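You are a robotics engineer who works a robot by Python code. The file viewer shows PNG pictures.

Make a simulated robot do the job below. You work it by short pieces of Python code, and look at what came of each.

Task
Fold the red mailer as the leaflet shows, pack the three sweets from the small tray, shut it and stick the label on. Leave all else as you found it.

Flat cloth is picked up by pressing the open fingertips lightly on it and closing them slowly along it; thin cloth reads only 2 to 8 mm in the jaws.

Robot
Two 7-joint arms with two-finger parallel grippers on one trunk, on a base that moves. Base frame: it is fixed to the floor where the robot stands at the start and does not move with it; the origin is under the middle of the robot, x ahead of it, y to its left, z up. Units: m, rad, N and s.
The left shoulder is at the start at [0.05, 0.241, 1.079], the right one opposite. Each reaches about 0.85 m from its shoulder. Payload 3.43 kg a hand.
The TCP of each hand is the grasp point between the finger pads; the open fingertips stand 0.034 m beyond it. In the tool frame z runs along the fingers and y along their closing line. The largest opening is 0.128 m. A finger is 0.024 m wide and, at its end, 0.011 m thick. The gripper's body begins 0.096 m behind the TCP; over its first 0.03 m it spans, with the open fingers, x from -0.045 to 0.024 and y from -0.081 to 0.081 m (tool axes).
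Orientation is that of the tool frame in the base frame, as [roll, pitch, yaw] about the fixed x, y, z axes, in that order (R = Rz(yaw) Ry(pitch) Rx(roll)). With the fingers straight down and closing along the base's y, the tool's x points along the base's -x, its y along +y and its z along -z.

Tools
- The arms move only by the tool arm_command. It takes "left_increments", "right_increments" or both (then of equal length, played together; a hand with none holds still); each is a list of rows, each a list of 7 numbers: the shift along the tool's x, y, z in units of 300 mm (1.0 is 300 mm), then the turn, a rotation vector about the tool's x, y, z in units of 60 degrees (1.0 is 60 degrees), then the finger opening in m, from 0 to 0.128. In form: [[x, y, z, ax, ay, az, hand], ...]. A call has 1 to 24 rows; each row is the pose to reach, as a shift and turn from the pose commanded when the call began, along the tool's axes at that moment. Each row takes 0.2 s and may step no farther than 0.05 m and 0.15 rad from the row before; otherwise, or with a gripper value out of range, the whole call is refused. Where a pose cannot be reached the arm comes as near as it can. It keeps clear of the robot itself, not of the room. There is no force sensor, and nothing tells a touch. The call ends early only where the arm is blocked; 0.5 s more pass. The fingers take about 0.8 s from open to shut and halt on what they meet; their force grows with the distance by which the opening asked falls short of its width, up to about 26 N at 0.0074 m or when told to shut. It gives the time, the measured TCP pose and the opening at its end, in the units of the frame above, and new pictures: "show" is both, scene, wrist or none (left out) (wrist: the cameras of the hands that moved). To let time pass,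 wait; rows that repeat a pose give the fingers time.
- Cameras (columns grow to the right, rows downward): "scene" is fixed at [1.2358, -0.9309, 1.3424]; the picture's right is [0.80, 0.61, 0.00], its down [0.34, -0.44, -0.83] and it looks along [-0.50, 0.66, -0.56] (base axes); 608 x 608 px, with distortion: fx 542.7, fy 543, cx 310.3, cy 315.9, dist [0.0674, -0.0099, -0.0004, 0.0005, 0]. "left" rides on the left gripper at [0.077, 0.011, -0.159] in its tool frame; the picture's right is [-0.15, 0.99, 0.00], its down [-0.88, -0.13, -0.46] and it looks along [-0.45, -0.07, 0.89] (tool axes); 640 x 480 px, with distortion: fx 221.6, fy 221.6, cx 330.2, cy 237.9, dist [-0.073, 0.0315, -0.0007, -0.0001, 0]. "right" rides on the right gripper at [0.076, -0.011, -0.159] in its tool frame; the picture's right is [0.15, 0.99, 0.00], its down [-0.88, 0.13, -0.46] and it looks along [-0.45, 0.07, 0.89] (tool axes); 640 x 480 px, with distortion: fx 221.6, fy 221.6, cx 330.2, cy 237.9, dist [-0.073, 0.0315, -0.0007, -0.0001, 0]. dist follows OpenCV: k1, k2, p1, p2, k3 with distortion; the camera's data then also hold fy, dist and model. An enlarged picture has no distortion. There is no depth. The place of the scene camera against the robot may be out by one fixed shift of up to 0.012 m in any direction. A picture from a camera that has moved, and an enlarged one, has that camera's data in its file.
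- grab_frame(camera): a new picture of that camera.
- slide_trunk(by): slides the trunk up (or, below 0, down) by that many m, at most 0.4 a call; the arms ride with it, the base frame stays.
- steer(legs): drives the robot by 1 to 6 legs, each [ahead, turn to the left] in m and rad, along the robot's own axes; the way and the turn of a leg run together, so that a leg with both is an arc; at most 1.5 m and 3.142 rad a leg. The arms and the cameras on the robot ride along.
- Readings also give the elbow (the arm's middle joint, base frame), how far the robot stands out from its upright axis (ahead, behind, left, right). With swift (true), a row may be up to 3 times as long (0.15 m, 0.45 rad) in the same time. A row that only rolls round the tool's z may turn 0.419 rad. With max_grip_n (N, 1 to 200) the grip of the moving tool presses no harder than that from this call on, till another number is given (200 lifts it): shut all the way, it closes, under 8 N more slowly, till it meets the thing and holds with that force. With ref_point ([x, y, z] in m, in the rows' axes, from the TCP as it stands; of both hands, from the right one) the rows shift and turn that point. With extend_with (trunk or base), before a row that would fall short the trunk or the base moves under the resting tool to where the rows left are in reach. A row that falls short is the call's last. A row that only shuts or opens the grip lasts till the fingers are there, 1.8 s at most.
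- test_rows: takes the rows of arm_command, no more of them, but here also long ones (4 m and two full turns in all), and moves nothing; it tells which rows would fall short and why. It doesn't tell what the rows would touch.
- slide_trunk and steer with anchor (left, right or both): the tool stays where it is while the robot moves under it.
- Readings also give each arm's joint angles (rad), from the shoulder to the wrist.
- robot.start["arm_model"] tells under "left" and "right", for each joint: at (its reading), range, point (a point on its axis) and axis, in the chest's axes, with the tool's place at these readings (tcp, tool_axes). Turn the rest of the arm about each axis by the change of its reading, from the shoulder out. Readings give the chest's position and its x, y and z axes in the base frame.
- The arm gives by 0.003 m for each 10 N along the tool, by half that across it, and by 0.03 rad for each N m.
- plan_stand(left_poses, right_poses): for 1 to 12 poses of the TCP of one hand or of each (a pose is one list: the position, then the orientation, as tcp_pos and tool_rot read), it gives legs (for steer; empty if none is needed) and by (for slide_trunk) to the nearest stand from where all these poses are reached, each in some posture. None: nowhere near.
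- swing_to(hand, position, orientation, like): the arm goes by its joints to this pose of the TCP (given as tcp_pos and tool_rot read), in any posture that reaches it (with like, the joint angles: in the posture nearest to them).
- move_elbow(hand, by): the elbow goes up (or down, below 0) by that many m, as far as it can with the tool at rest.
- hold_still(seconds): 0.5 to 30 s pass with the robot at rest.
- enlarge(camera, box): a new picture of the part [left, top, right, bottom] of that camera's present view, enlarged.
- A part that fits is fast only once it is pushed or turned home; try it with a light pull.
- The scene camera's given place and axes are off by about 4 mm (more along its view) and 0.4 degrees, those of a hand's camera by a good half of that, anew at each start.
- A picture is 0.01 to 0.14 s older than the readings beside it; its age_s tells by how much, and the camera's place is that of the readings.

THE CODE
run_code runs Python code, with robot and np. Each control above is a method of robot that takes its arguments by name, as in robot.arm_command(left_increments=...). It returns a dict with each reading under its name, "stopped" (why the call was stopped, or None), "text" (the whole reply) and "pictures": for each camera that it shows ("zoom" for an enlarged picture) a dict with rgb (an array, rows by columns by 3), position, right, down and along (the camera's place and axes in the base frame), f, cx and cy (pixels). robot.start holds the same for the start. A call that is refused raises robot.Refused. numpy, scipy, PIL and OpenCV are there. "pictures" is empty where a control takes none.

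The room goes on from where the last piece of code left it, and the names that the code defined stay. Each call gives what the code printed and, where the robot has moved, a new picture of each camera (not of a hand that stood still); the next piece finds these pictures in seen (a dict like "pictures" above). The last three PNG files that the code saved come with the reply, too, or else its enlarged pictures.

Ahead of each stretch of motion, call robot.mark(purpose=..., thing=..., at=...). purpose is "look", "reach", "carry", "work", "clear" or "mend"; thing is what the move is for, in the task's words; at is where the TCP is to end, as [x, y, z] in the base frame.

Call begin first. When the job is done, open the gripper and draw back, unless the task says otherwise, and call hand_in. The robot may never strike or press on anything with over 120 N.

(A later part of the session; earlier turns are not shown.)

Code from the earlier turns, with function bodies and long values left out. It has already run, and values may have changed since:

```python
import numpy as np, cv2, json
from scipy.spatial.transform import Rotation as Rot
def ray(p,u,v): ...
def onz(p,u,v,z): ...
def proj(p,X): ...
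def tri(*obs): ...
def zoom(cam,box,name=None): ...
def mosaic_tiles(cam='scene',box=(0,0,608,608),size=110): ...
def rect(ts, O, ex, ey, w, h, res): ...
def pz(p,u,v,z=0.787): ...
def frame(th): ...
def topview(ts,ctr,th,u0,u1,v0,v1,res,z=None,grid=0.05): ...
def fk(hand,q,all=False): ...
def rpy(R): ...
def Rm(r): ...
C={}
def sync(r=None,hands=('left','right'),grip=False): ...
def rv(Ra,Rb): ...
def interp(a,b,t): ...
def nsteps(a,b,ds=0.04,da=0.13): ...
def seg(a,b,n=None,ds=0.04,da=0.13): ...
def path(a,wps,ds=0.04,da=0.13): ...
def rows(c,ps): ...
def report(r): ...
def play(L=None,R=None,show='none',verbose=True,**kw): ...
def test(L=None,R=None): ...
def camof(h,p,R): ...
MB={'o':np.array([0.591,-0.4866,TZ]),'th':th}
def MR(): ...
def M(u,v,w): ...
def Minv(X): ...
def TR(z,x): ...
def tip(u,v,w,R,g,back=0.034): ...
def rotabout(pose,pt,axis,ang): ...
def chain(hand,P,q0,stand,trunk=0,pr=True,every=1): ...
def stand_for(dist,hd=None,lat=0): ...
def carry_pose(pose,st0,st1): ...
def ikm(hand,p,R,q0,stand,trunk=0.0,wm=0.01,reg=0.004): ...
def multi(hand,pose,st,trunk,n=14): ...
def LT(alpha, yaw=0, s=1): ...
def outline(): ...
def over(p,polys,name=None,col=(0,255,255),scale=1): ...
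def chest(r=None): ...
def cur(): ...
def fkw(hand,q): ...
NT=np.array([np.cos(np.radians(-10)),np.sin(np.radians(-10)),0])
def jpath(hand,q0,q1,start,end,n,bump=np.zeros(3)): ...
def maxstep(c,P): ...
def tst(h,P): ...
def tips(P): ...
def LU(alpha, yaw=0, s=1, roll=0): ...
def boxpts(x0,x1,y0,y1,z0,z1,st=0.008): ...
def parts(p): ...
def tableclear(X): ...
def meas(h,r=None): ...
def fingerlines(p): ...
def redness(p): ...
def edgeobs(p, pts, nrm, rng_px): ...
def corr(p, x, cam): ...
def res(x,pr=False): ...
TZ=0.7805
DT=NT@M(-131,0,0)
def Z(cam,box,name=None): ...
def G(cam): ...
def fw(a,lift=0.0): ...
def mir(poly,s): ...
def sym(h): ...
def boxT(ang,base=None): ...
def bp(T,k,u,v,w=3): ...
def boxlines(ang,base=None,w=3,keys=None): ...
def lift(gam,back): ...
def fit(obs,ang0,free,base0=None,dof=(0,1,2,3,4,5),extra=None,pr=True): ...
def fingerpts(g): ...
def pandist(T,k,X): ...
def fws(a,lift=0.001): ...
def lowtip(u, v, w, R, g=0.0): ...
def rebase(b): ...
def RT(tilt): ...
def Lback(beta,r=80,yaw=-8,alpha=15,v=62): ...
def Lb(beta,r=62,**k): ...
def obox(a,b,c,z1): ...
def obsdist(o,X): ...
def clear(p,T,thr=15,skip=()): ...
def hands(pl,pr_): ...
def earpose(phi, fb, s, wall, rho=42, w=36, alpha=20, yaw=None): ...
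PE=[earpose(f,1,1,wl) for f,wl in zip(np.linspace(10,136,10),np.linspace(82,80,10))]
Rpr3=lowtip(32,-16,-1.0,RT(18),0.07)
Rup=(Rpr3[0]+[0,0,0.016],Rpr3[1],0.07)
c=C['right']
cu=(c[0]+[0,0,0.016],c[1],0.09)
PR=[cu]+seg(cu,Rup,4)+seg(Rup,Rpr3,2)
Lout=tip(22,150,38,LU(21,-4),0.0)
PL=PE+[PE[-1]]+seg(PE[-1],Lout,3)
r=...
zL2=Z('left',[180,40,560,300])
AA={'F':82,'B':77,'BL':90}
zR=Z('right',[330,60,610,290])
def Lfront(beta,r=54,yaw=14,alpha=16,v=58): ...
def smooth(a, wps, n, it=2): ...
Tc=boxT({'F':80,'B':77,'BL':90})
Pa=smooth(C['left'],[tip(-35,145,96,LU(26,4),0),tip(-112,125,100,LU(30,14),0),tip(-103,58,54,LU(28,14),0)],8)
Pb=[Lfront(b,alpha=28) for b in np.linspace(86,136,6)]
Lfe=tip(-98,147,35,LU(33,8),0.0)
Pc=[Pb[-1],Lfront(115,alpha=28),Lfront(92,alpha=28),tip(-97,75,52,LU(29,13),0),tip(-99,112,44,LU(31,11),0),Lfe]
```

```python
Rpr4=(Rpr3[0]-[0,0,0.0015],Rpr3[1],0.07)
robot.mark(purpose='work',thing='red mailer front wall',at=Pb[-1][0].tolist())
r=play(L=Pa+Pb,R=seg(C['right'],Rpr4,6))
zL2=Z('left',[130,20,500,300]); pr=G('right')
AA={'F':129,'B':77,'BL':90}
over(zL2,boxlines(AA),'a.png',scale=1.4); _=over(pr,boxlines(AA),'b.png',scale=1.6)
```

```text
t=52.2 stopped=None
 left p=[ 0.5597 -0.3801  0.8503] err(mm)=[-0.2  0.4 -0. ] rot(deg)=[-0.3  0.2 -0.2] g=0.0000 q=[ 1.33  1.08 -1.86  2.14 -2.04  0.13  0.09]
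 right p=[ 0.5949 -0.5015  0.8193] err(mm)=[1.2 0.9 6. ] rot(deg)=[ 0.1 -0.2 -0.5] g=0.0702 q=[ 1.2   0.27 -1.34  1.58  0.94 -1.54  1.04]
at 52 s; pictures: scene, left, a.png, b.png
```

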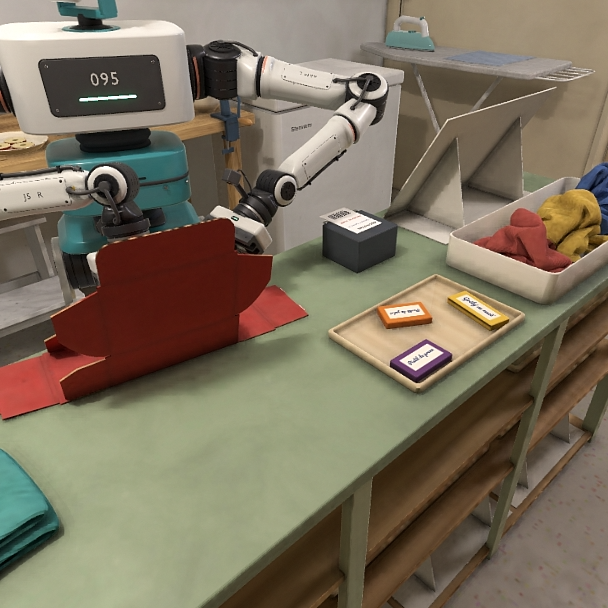

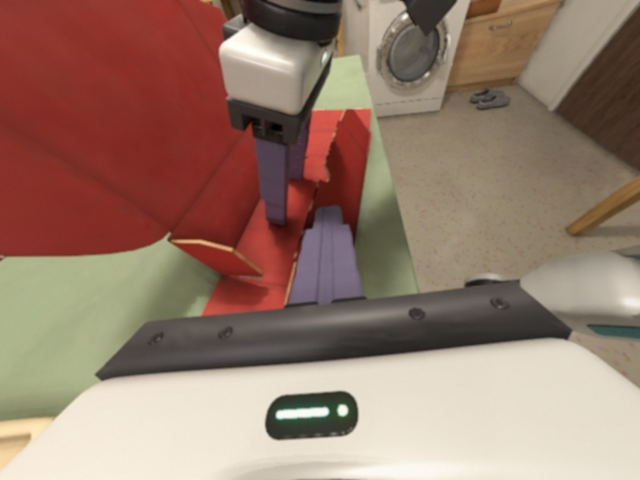

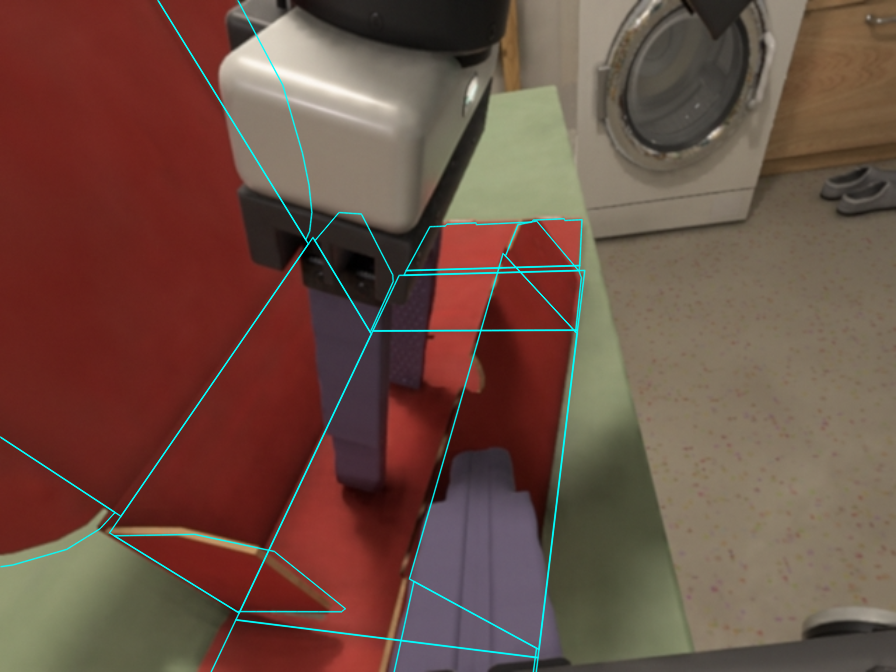

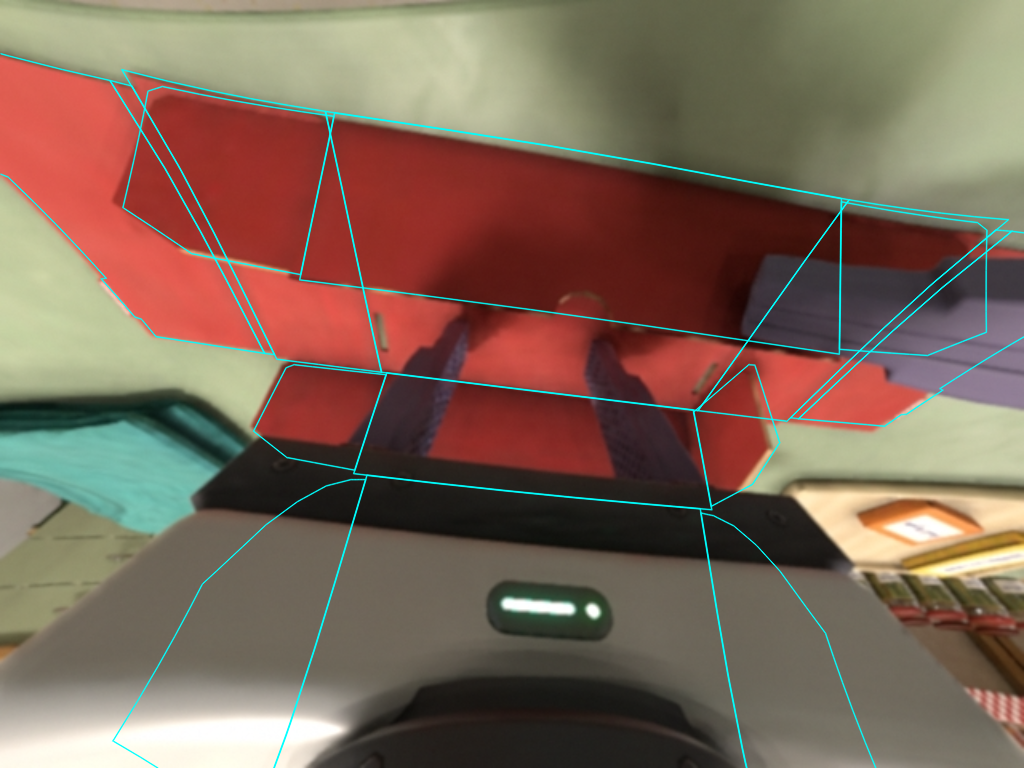

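```python
robot.mark(purpose='reach',thing='red mailer front-left ear',at=Lfe[0].tolist())
r=play(L=Pc[1:])
zL2=Z('left',[130,20,500,300]); pr=G('right')
AA={'F':90,'B':77,'BL':90}
over(zL2,boxlines(AA),'a.png',scale=1.4); _=over(pr,boxlines(AA),'b.png',scale=1.6)
```

```text
t=54.2 stopped=None
 left p=[ 0.5439 -0.2804  0.8329] err(mm)=[ 1.2  0.1 -1.1] rot(deg)=[-0.3 -0.   0. ] g=0.0000 q=[ 1.29  1.39 -1.87  2.22 -1.03  0.31 -1.1 ]
 right p=[ 0.595  -0.5015  0.8192] err(mm)=[1.3 0.9 5.9] rot(deg)=[-0.  -0.2 -0.6] g=0.0702 q=[ 1.21  0.28 -1.34  1.58  0.95 -1.54  1.04]
at 54 s; pictures: scene, left, a.png, b.png
```

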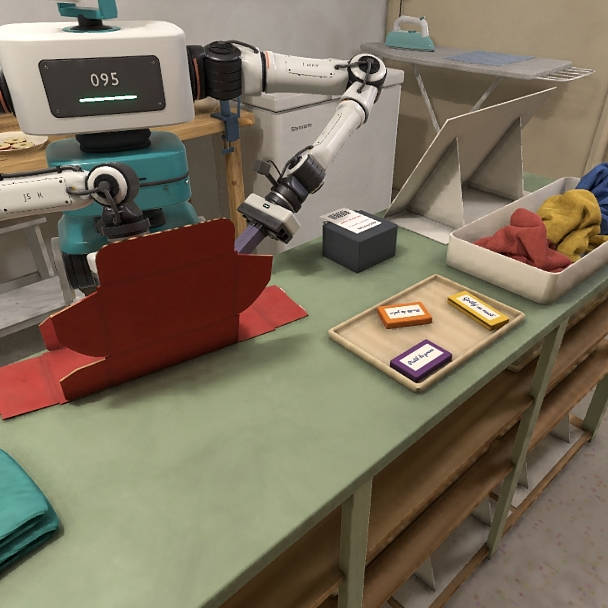

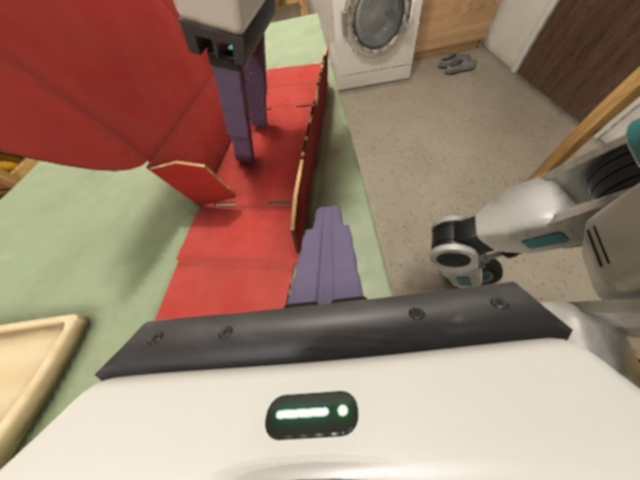

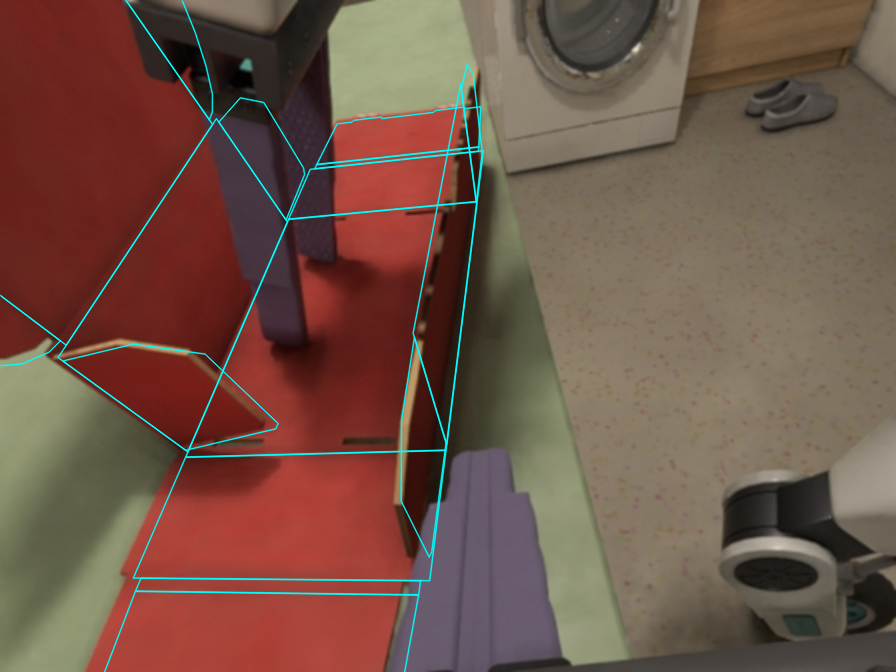

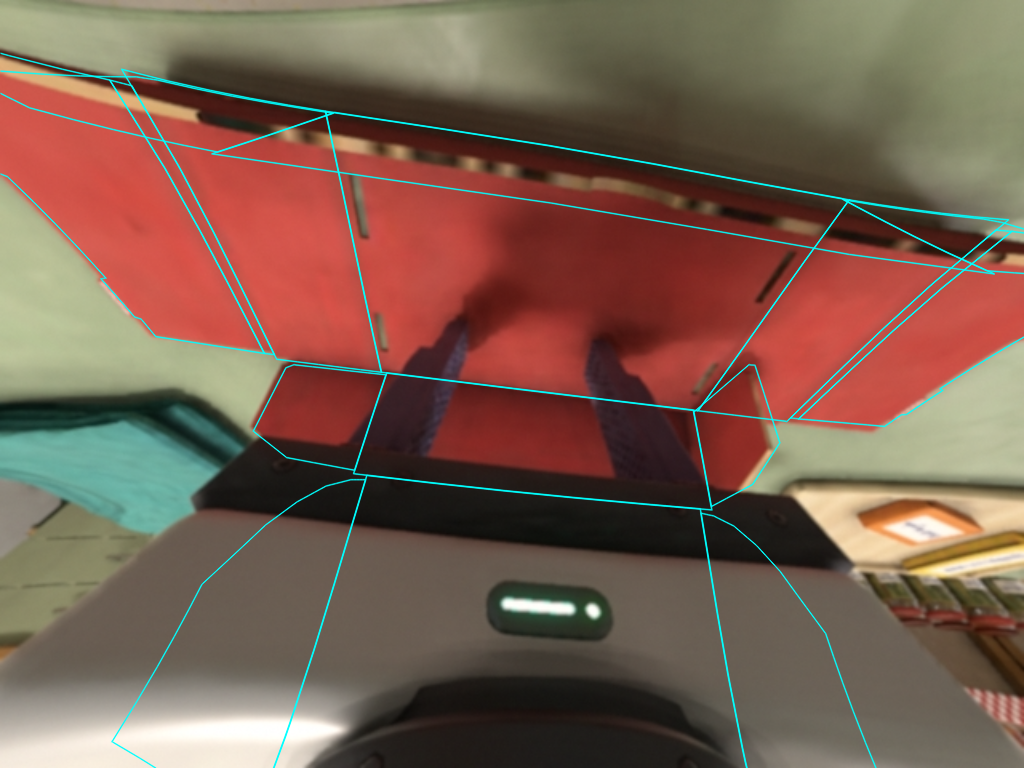

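```python
s=1/1.4; s2=1/1.6
obs=[(zL2,'base',(-36,102),(370*s,441*s)),(zL2,'SL',(70.5,178.5),(122*s,574*s)),(zL2,'IR',(63.5,-252),(334*s,124*s)),(zL2,'BL',(121,170,1.5),(192*s,353*s)),(zL2,'B',(138.5,105.5,1.5),(52*s,356*s)),(zL2,'FL',(-121,170,1.5),(398*s,502*s)),(zL2,'F',(-138.5,105.5,1.5),(419*s,337*s)),
(pr,'base',(-36,102),(776*s2,276*s2)),(pr,'base',(36,102),(705*s2,379*s2)),(pr,'base',(36,-102),(381*s2,332*s2)),(pr,'IL',(63.5,252),(881*s2,431*s2)),(pr,'IR',(63.5,-252),(157*s2,335*s2)),(pr,'F',(-138.5,-105.5,1.5),(198*s2,116*s2))]
A,Bs=fit(obs,{'F':86,'B':77,'BL':90},['F','B','BL'],dof=(0,1,5))
rebase(Bs)
ph=np.linspace(5,137,10)
PE=[earpose(f,-1,1,88,alpha=31) for f in ph]
Lout=tip(-22,150,45,LU(33,4),0.0)
PL=PE+[PE[-1]]+seg(PE[-1],Lout,3)
print(tips(PL),tst('left',PL))
for f,p in list(zip(ph,PE))[::3]: print(round(f),clear(p,boxT({'F':88,'B':77,'BL':90,'FL':f}),20),hands(p,C['right']))
```

```text
res IR (63.5, -252) [ 2.  -1.5]
  res B (138.5, 105.5, 1.5) [-3.3  0.1]
  res FL (-121, 170, 1.5) [2.6 0.1]
  res F (-138.5, 105.5, 1.5) [ 1.9 -1.2]
  res IL (63.5, 252) [-5.9 -0.4]
  res IR (63.5, -252) [-2.7  1.5]
{'F': 83.6, 'B': 76.8, 'BL': 90.9} base at [ 3.6 -0.3  0. ] rot [ 0.   0.  -0.6] rms 1.81
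[(-82, 142, 32), (-71, 143, 32), (-59, 142, 32), (-49, 138, 32), (-40, 131, 32), (-33, 122, 32), (-28, 111, 32), (-26, 100, 32), (-27, 89, 32), (-31, 78, 32), (-31, 78, 32), (-28, 102, 36), (-25, 126, 41), (-22, 150, 45)] every row is in reach
5 {'finger-FL': -1, 'finger-SL': 19} 110
49 {'finger-FL': -1, 'finger-SL': 19} 101
93 {'finger-FL': -1, 'finger-SL': 19} 73
137 {'finger-base': 19, 'finger-FL': -1} 44
at 54 s; pictures: scene
```

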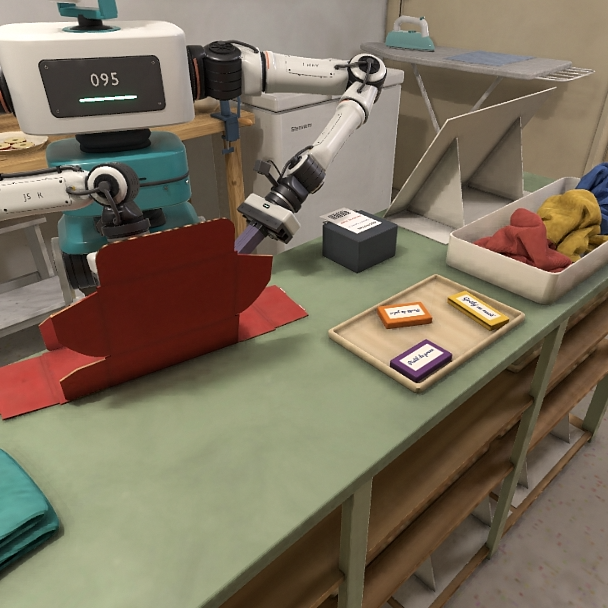

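```python
ph=np.linspace(5,136,10)
PE=[earpose(f,-1,1,87,alpha=31) for f in ph]
PL=PE+[PE[-1]]+seg(PE[-1],Lout,3)
robot.mark(purpose='work',thing='red mailer front-left ear',at=PE[-1][0].tolist())
r=play(L=PL)
zL2=Z('left',[150,40,500,300]); zR=Z('right',[380,90,620,320])
AA={'F':84,'B':77,'BL':90,'FL':90}
over(zL2,boxlines(AA),'a.png',scale=1.4); _=over(zR,boxlines(AA),'b.png',scale=1.4)
```

```text
t=57.4 stopped=None
 left p=[ 0.623  -0.3078  0.8437] err(mm)=[ 0.7 -1.7 -0.3] rot(deg)=[-0.3 -0.1  0.3] g=0.0000 q=[ 1.34  1.23 -1.76  1.9  -0.72  0.57 -1.34]
 right p=[ 0.5948 -0.504   0.8182] err(mm)=[ 1.1 -1.6  4.9] rot(deg)=[-0.  -0.2 -0.6] g=0.0695 q=[ 1.22  0.28 -1.35  1.58  0.96 -1.53  1.05]
at 57 s; pictures: scene, left, a.png, b.png
```

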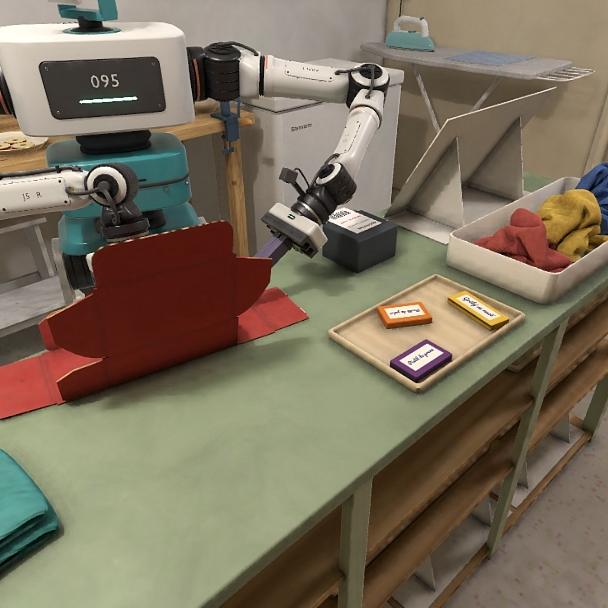

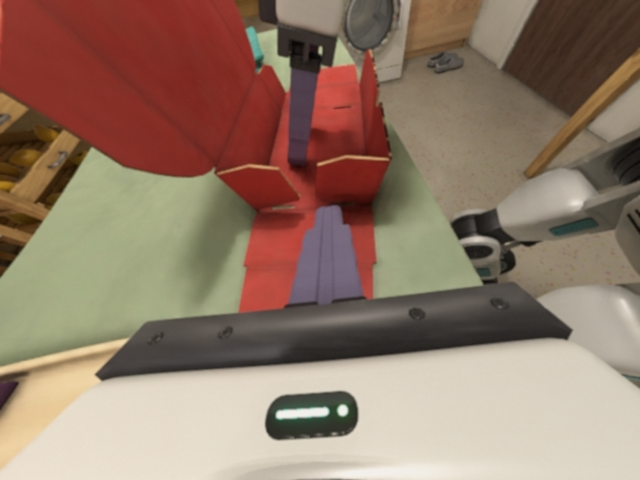

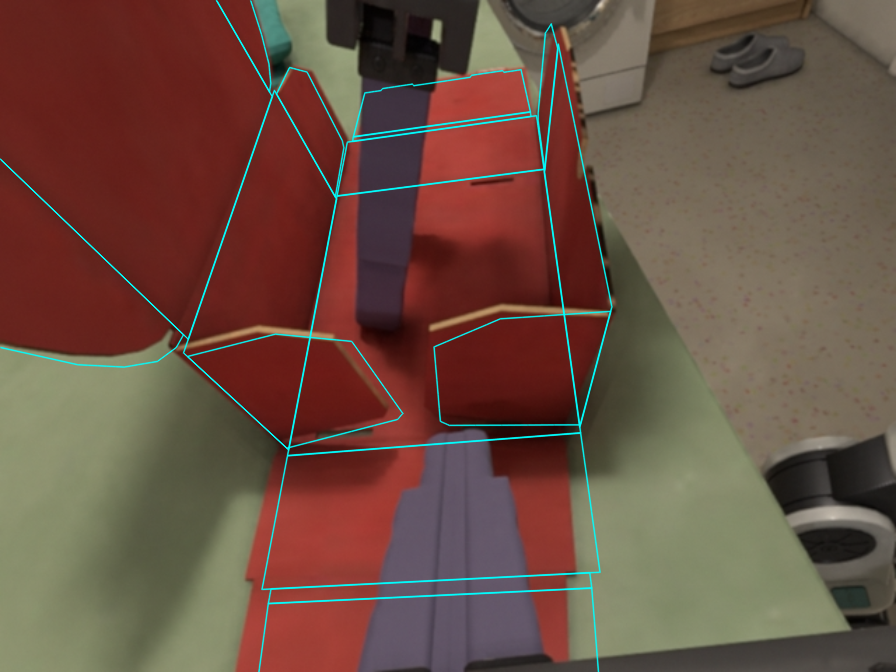

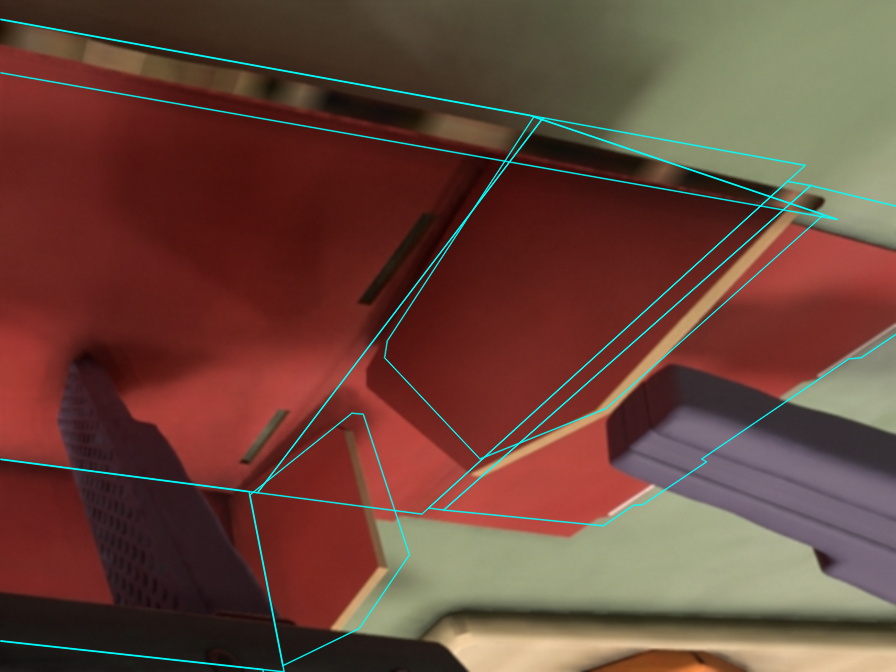

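```python
c=C['right']; c1=(c[0]+[0,0,0.0035],c[1],c[2]); c2=(c1[0]-NT*0.040,c[1],c[2])
PR=[c1]+seg(c1,c2,4); print(tst('right',PR))
robot.mark(purpose='work',thing='red mailer',at=c2[0].tolist())
r=play(R=PR)
zL2=Z('left',[150,40,520,300]); pr=G('right'); zS=Z('scene',[0,170,320,460])
AA={'F':82,'B':77,'BL':90,'FL':90}; b0=(MR()@Rot.from_euler('z',-1.5,degrees=True).as_matrix(),M(2,-3,0)-NT*0.04)
over(zL2,boxlines(AA,b0),'a.png',scale=1.4); over(pr,boxlines(AA,b0),'b.png',scale=1.4); _=over(zS,boxlines(AA,b0),'c.png',scale=1.4)
```

```text
every row is in reach
t=58.9 stopped=None
 left p=[ 0.623  -0.3083  0.8435] err(mm)=[ 0.7 -2.2 -0.5] rot(deg)=[-0.3 -0.1 -0.1] g=0.0000 q=[ 1.34  1.22 -1.76  1.89 -0.72  0.58 -1.34]
 right p=[ 0.5558 -0.4947  0.8195] err(mm)=[1.5 0.8 2.7] rot(deg)=[ 0.1 -0.  -0.2] g=0.0701 q=[ 1.19  0.36 -1.35  1.77  0.95 -1.59  1.13]
at 59 s; pictures: scene, right, a.png, b.png, c.png
```

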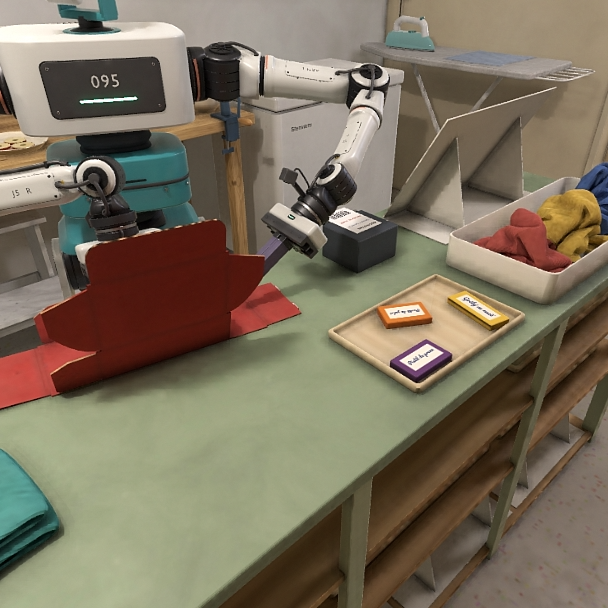

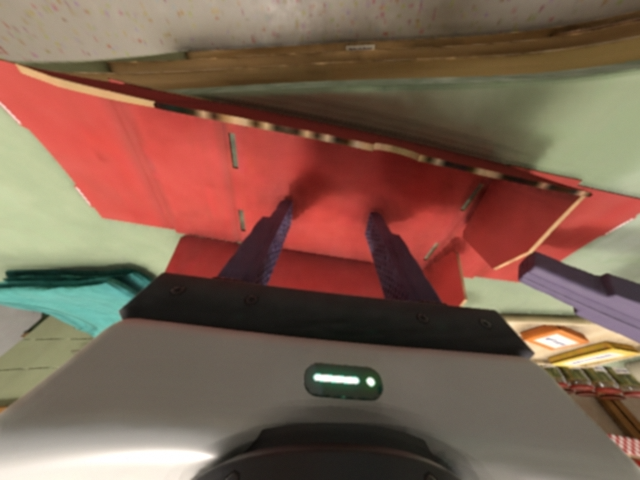

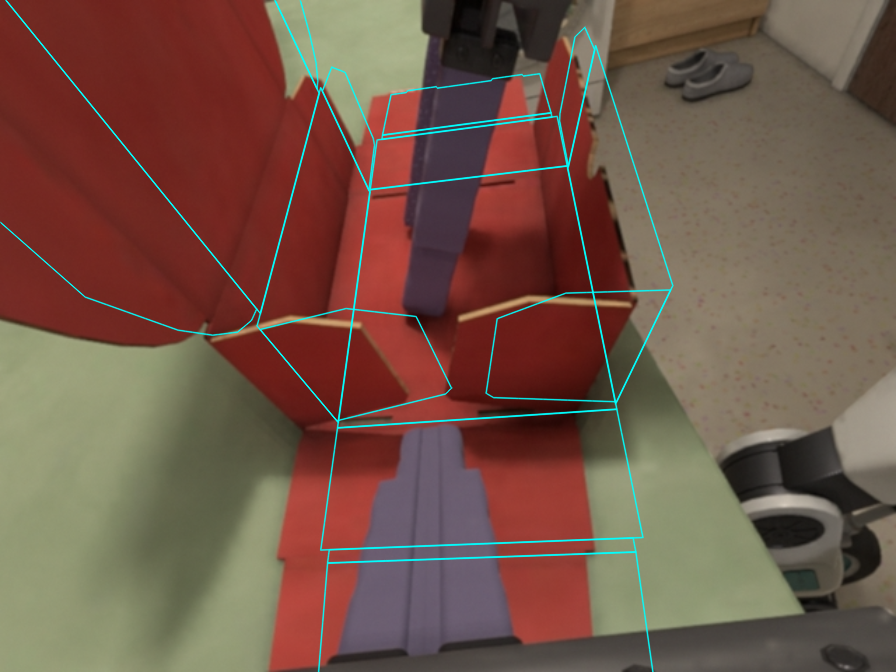

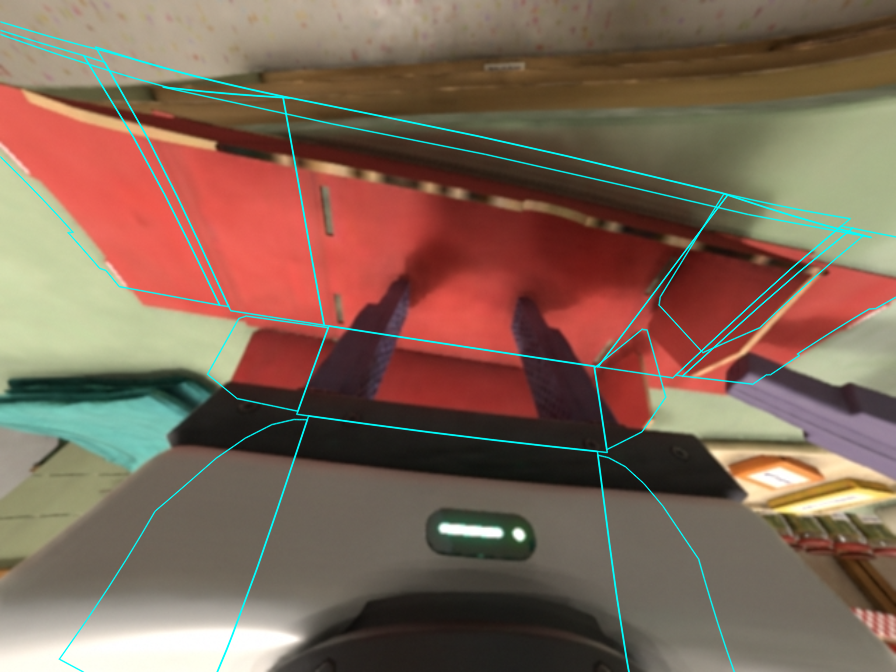

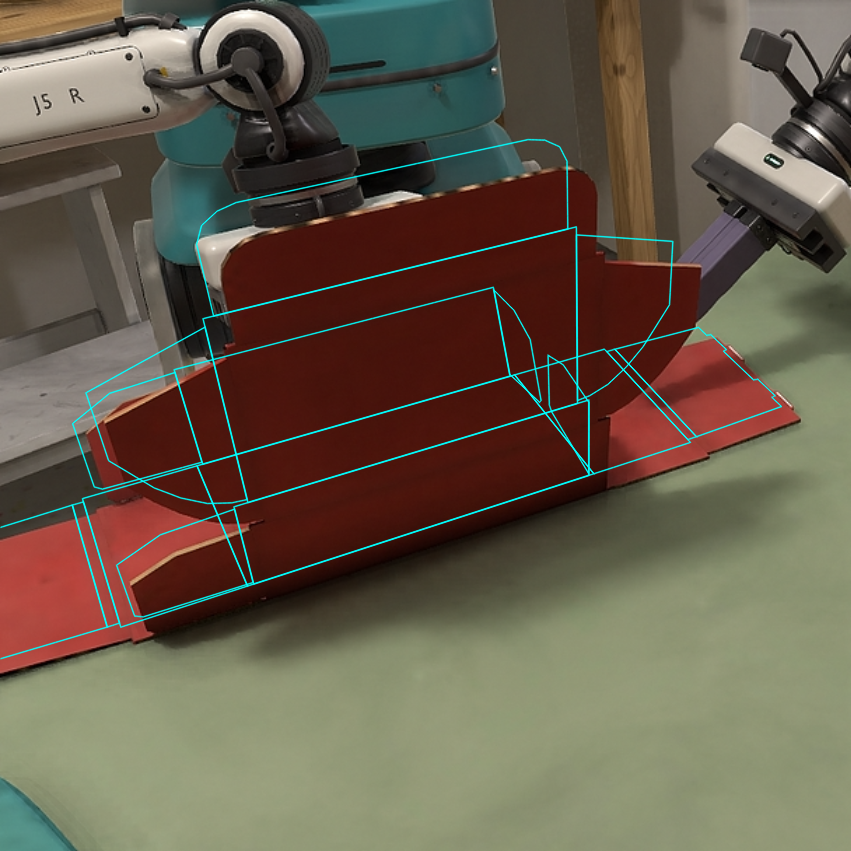

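```python
s=1/1.4
def sc(o): return [(p,k,uvw,(px[0]*s,px[1]*s)) for p,k,uvw,px in o]
obs=sc([(zL2,'SL',(70.5,178.5),(278,558)),(zL2,'SL',(-70.5,178.5),(594,550)),(zL2,'IR',(63.5,-252),(372,97)),(zL2,'BL',(121,170,1.5),(361,324)),(zL2,'BL',(134,145,1.5),(290,320)),(zL2,'FL',(-121,170,1.5),(459,319)),(zL2,'FL',(-134,145,1.5),(529,299)),(zL2,'FL',(-136.5,105.5,1.5),(630,303)),
(pr,'base',(-36,-102),(327,211)),(pr,'base',(36,-102),(338,309)),(pr,'IR',(63.5,-252),(143,304)),(pr,'F',(-138.5,-105.5,1.5),(216,146)),(pr,'BR',(121,-170),(233,381)),
(zS,'IL',(63.5,252),(800,418)),(zS,'SL',(70.5,178.5),(709,455)),(zS,'SR',(70.5,-178.5),(134,640)),(zS,'BR',(121,-170,1.5),(131,583)),(zS,'DL',(246,157.5,1.5),(700,265)),(zS,'DR',(246,-157.5,1.5),(105,422))])
A,Bs=fit(obs,{'F':82,'B':77,'BL':90,'FL':90},['F','B','BL','FL'],base0=b0,dof=(0,1,5))
rebase(Bs); print(np.degrees(MB['th']))
E=[onz(zL2,u*s,v*s,TZ) for u,v in[(800,610),(720,470),(660,362)]]+[onz(zS,u*s,v*s,TZ) for u,v in[(660,262),(720,236)]]+[onz(pr,u*s,v*s,TZ) for u,v in[(400,118),(600,115),(850,98)]]
print([round((NT@e-DT)*1000,1) for e in E],np.round([Minv(e) for e in E]))
for v in(-252,-235,-178,-109,0,109): print(v,'edge u',round((DT-NT@M(0,v,0))/(NT@MR()[:,0])*1000,1))
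```

```text
res IR (63.5, -252) [0.3 2.4]
  res IR (63.5, -252) [-4.1 -0.1]
  res F (-138.5, -105.5, 1.5) [-2.1 -0.1]
  res BR (121, -170) [-6.9  7.8]
{'F': 79.2, 'B': 74.0, 'BL': 91.5, 'FL': 94.9} base at [-19.5  -5.5   0. ] rot [ 0.  0. -2.] rms 2.01
-22.515165357402303
[np.float64(-4.1), np.float64(-4.7), np.float64(-6.2), np.float64(-43.7), np.float64(-46.8), np.float64(-7.7), np.float64(-6.9), np.float64(-7.8)] [[-143.  204.    0.]
 [-130.  139.    0.]
 [-116.   72.    0.]
 [-198.  268.    0.]
 [-215.  332.    0.]
 [ -88.  -64.    0.]
 [-106.   25.    0.]
 [-129.  122.    0.]]
-252 edge u -37.8
-235 edge u -41.6
-178 edge u -54.3
-109 edge u -69.6
0 edge u -93.8
109 edge u -118.0
at 59 s; pictures: none, as the robot has not moved
```

```python
DT-=0.006
c=C['right']; c2=(c[0]-NT*0.028,c[1],c[2])
PR=seg(c,c2,3)
robot.mark(purpose='work',thing='red mailer',at=c2[0].tolist())
r=play(R=PR)
zL2=Z('left',[150,40,520,300]); pr=G('right'); zS=Z('scene',[0,170,320,460])
AA={'F':80,'B':75,'BL':91,'FL':94}; b0=(MR(),M(0,0,0)-NT*0.016)
over(zL2,boxlines(AA,b0),'a.png',scale=1.4); over(pr,boxlines(AA,b0),'b.png',scale=1.4); _=over(zS,boxlines(AA,b0),'c.png',scale=1.4)
```

```text
t=59.9 stopped=None
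 left p=[ 0.623  -0.3082  0.8435] err(mm)=[ 0.7 -2.1 -0.5] rot(deg)=[-0.3 -0.1 -0.1] g=0.0000 q=[ 1.34  1.22 -1.76  1.89 -0.72  0.58 -1.34]
 right p=[ 0.527  -0.4904  0.819 ] err(mm)=[0.3 0.2 2.2] rot(deg)=[ 0.  -0.1 -0.3] g=0.0700 q=[ 1.17  0.41 -1.35  1.89  0.94 -1.62  1.19]
at 60 s; pictures: scene, right, a.png, b.png, c.png
```

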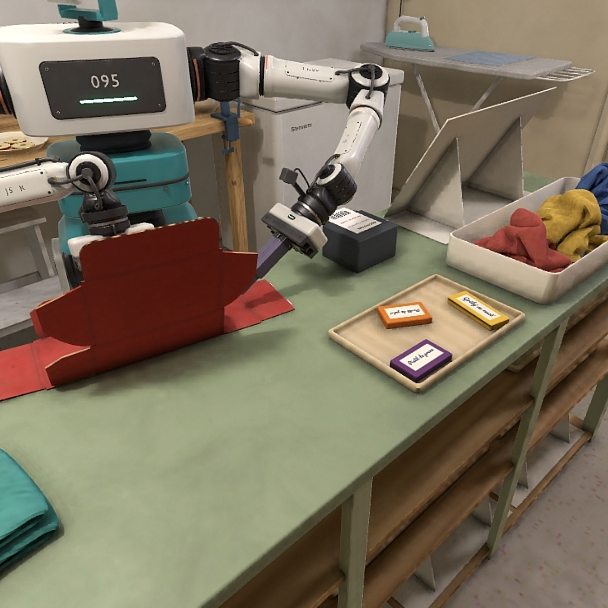

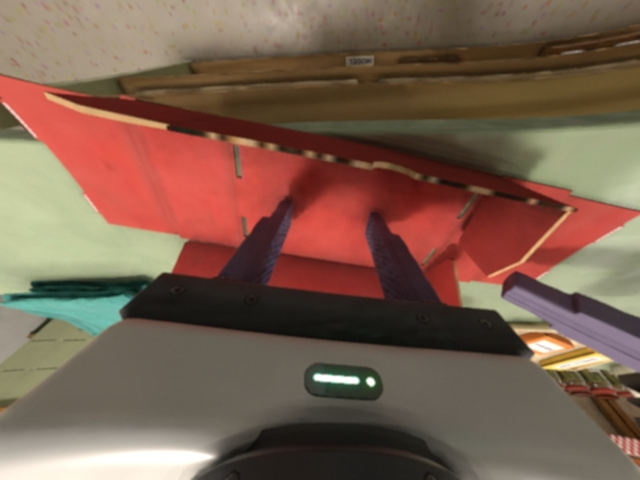

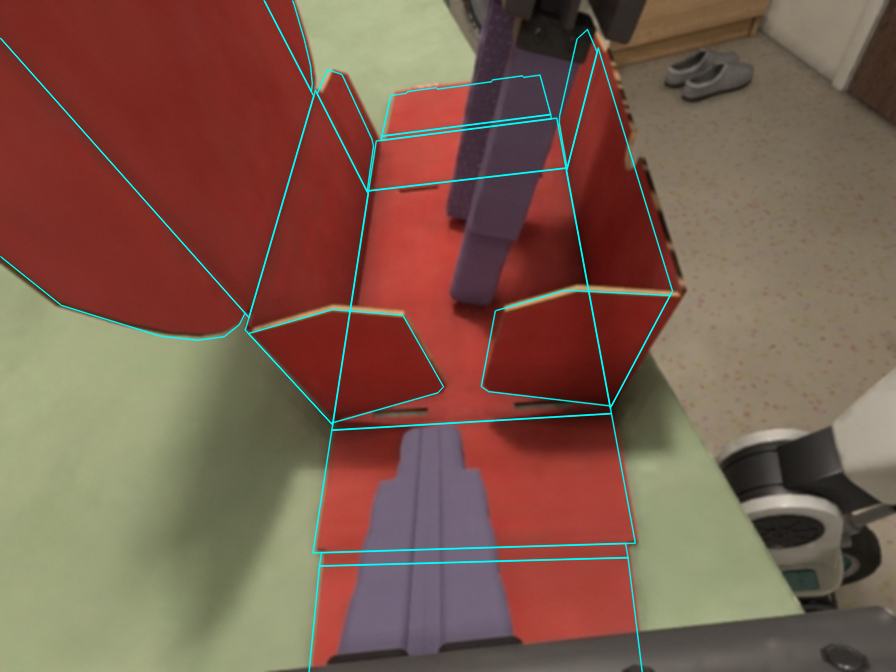

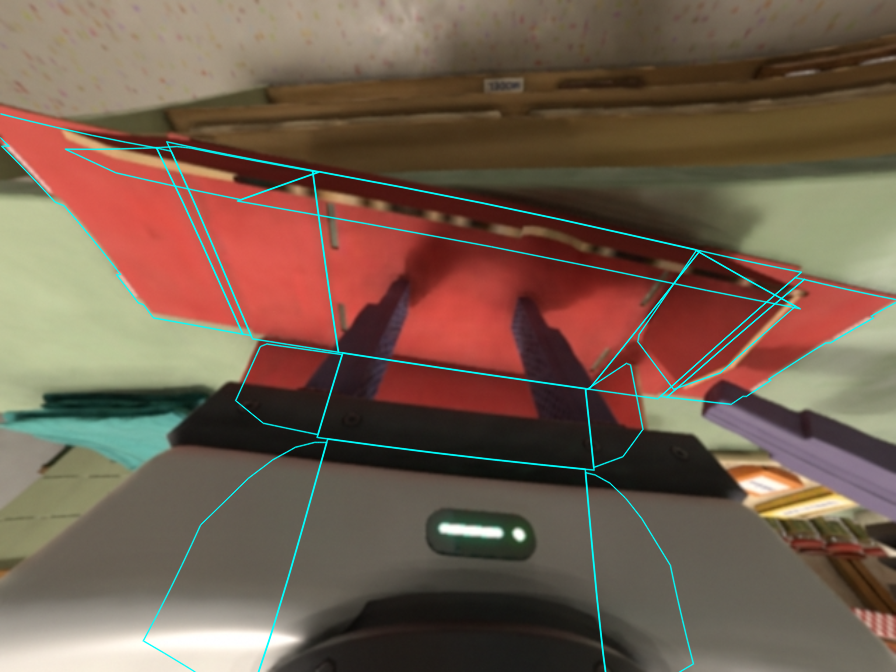

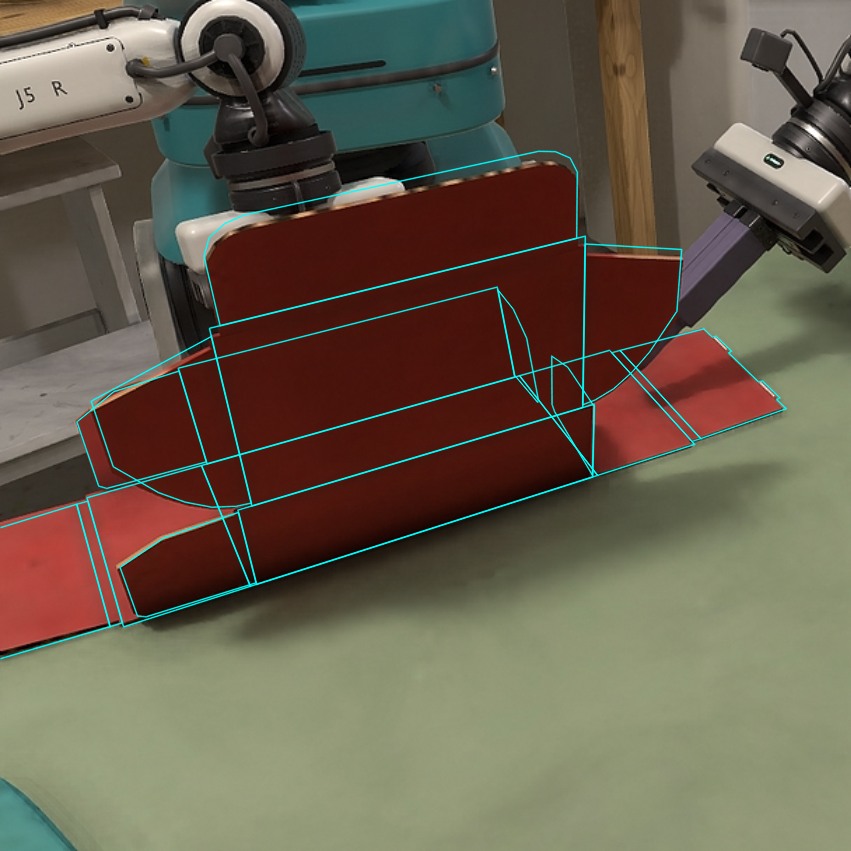

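```python
rebase((b0[0]@Rot.from_euler('z',-0.3,degrees=True).as_matrix(),b0[1]-NT*0.0005))
AA={'F':78,'B':73,'BL':91,'FL':94}; Tc=boxT(AA)
print(tips([C['left'],C['right']]),[(v,round((DT-NT@M(0,v,0))/(NT@MR()[:,0])*1000,1)) for v in(-235,-109,0)])
Lp=lowtip(-10,24,-2.0,LU(57,0),0.06); Lup=(Lp[0]+[0,0,0.03],Lp[1],0.06)
Rear=tip(106,-151,36,LU(23,14,-1),0.0)
c=C['right']
PR=smooth(c,[(c[0]+[0,0,0.05],c[1],0.03),tip(-5,-130,62,LU(50,10,-1,50),0.0),tip(25,-198,45,LU(28,14,-1,8),0.0),tip(106,-198,38,LU(23,14,-1),0.0),Rear],20)
PL=smooth(C['left'],[tip(5,150,100,LU(40,2),0.0),tip(-8,90,112,LU(52,0),0.03),tip(-10,24,85,LU(57,0),0.06),Lup],14)
PL=[C['left']]*3+PL+seg(Lup,Lp,3)
print(maxstep(c,PR),maxstep(C['left'],PL),tst('right',PR),tst('left',PL))
for a,b in zip(PL,PR): print(tips([a,b]),clear(a,Tc,14),clear(b,Tc,14),hands(a,b))
```

```text
[(7, 159, 45), (-2, -19, 4)] [(-235, np.float64(-29.7)), (-109, np.float64(-58.3)), (0, np.float64(-83.1))]
(np.float64(0.038), np.float64(0.126)) (np.float64(0.0169), np.float64(0.055)) every row is in reach every row is in reach
[(7, 159, 45), (-2, -23, 38)] {} {} 142
[(7, 159, 45), (-3, -34, 48)] {} {} 160
[(7, 159, 45), (-4, -46, 52)] {} {} 173
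[(7, 156, 61), (-5, -57, 54)] {} {} 184
[(6, 154, 76), (-6, -68, 55)] {} {} 195
[(5, 148, 91), (-6, -79, 56)] {} {} 203
[(2, 136, 100), (-6, -91, 57)] {} {} 206
[(-1, 122, 105), (-5, -101, 57)] {} {} 205
[(-4, 107, 108), (-5, -112, 58)] {} {} 202
[(-6, 92, 107), (-3, -123, 58)] {} {} 199
[(-8, 76, 105), (-1, -134, 57)] {} {} 194
[(-9, 60, 100), (2, -144, 56)] {} {} 189
[(-9, 45, 93), (5, -155, 55)] {} {} 184
[(-10, 32, 82), (10, -165, 53)] {} {} 181
[(-10, 25, 67), (15, -174, 50)] {} {} 184
[(-10, 24, 50), (23, -184, 48)] {} {} 192
[(-10, 24, 34), (37, -193, 45)] {} {} 201
[(-10, 24, 24), (65, -198, 42)] {} {} 208
[(-10, 24, 14), (101, -189, 38)] {'finger-table': 8, 'finger-base': 5} {'finger-BR': 13} 208
[(-10, 24, 4), (106, -151, 36)] {'finger-table': -2, 'finger-base': -1} {'finger-BR': 2, 'body-cloth': 13} 176
at 60 s; pictures: scene
```

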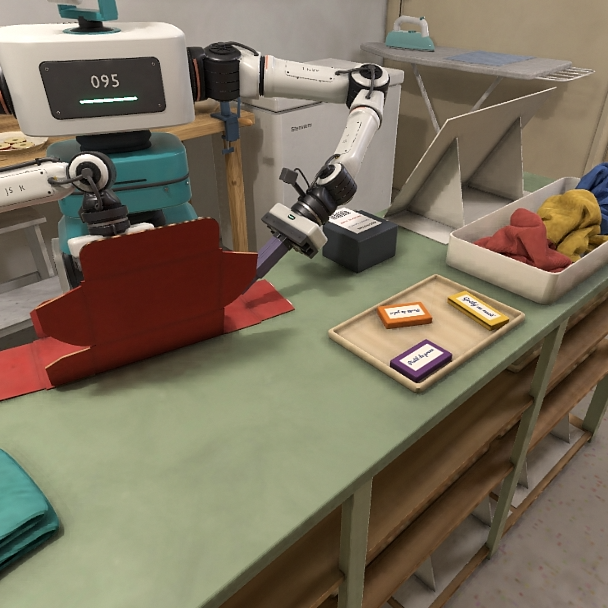

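```python
Rear=tip(110,-151,37,LU(26,14,-1),0.0)
PR=smooth(c,[(c[0]+[0,0,0.05],c[1],0.03),tip(-5,-130,62,LU(50,10,-1,50),0.0),tip(25,-198,47,LU(30,14,-1,8),0.0),tip(110,-198,40,LU(26,14,-1),0.0),Rear],19)
PL=smooth(C['left'],[tip(5,150,100,LU(40,2),0.0),tip(-8,90,112,LU(52,0),0.03),tip(-10,24,85,LU(57,0),0.06),Lup],15)+seg(Lup,Lp,4)
print(maxstep(c,PR),tst('right',PR),min(hands(a,b) for a,b in zip(PL,PR)),[clear(p,Tc,14) for p in PR[-3:]])
robot.mark(purpose='reach',thing='red mailer back-right ear',at=Rear[0].tolist())
r=play(L=PL,R=PR)
zR=Z('right',[100,20,460,300]); pl=G('left'); zS=Z('scene',[0,170,320,460])
over(zR,boxlines(AA),'a.png',scale=1.4); _=over(zS,boxlines(AA),'c.png',scale=1.4)
```

```text
(np.float64(0.0399), np.float64(0.132)) every row is in reach 138 [{}, {}, {'finger-BR': 6}]
t=64.3 stopped=None
 left p=[ 0.5538 -0.4343  0.8167] err(mm)=[ 0.9 -0.4  4.1] rot(deg)=[-0.7  0.  -0.2] g=0.0601 q=[ 1.65  0.61 -2.    1.82 -1.4   0.62 -0.35]
 right p=[ 0.57   -0.6811  0.8316] err(mm)=[-0.2  2.2 -0.8] rot(deg)=[ 0.2  0.  -0.2] g=0.0002 q=[ 0.92  0.56 -0.72  0.84  2.   -1.41  1.59]
at 64 s; pictures: scene, right, left, a.png, c.png
```

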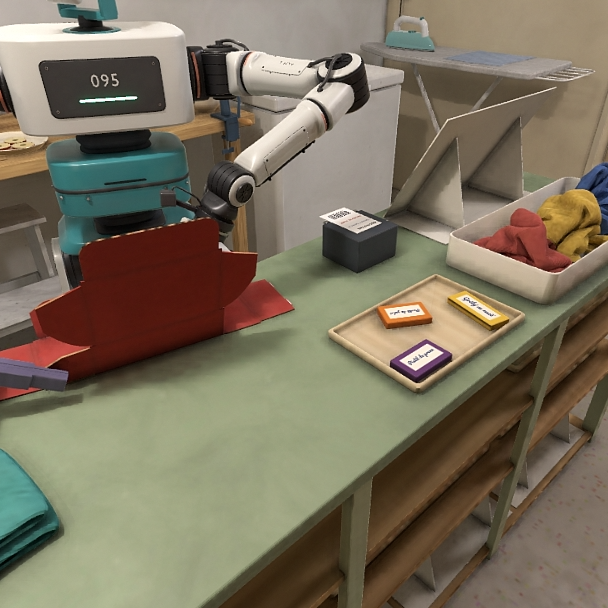

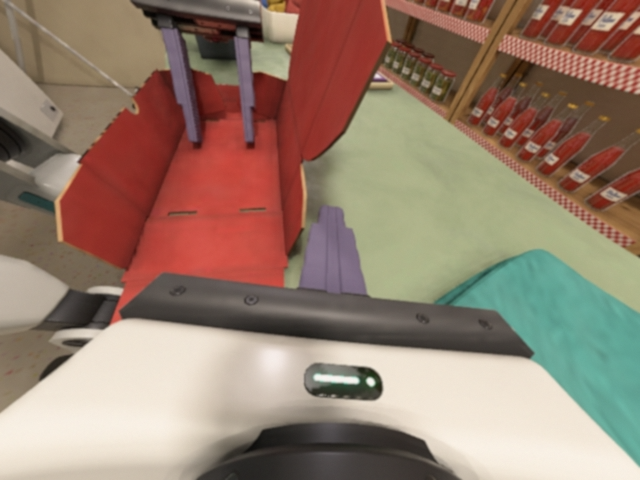

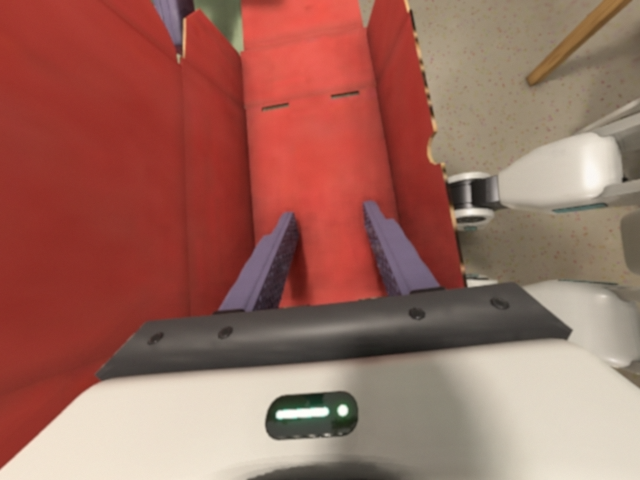

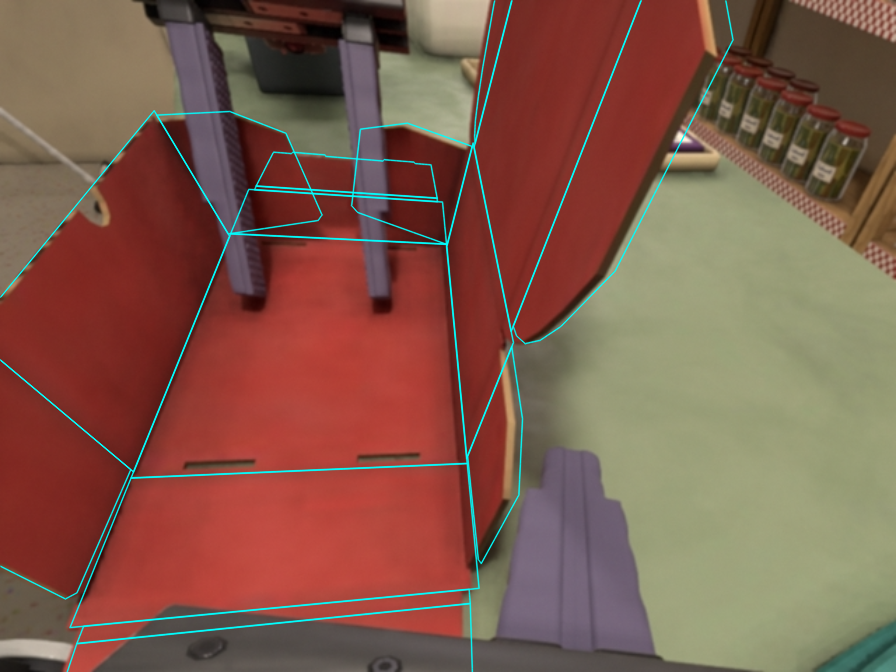

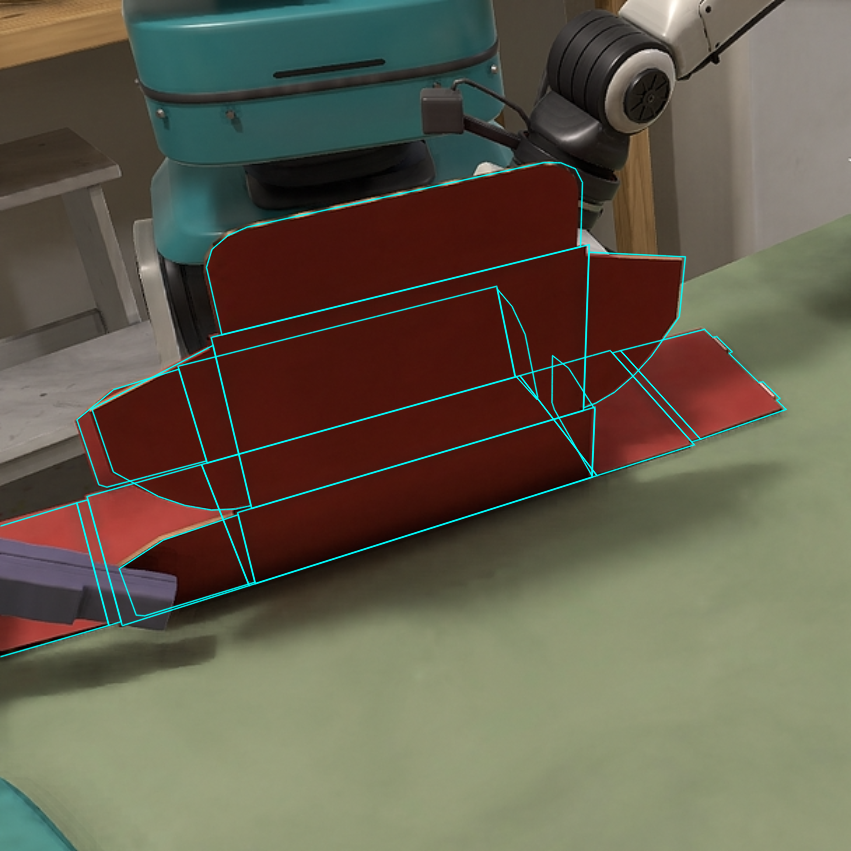

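```python
ph=np.linspace(8,138,10)
PE=[earpose(f,1,-1,wl,rho=rh,alpha=25,yaw=y) for f,wl,y,rh in zip(ph,np.linspace(77,79,10),[14,13,11,8,5,3,1,0,0,0],[46,45,44,43,42,42,42,42,42,42])]
Rfe=tip(-102,-147,36,LU(26,8,-1),0.0)
Pt=smooth(PE[-1],[tip(28,-150,40,LU(25,2,-1),0),tip(-45,-196,42,LU(25,6,-1),0),tip(-104,-196,38,LU(26,8,-1),0),Rfe],9)
PR=PE+[PE[-1]]+Pt
print(tips(PR),maxstep(C['right'],PR),tst('right',PR))
for f,p in list(zip(ph,PE))[::3]: print(round(f),clear(p,boxT({**AA,'B':78,'BR':f}),15),hands(C['left'],p))
print([clear(p,boxT({**AA,'BR':92}),12) for p in Pt])
```

```text
[(88, -146, 33), (76, -146, 33), (65, -143, 33), (55, -137, 33), (46, -129, 33), (39, -120, 33), (34, -110, 33), (33, -99, 33), (34, -88, 33), (38, -77, 33), (38, -77, 33), (34, -105, 35), (28, -132, 38), (13, -156, 40), (-8, -173, 41), (-33, -186, 41), (-59, -195, 41), (-86, -195, 39), (-103, -175, 37), (-102, -147, 36)] (np.float64(0.0283), np.float64(0.052)) every row is in reach
8 {'finger-BR': -1} 164
51 {'finger-BR': -1} 150
95 {'finger-BR': 0} 124
138 {'finger-BR': -1} 93
[{'finger-BR': -1}, {}, {}, {}, {}, {}, {}, {'finger-FR': 8}, {'finger-FR': 7}]
at 64 s; pictures: scene
```

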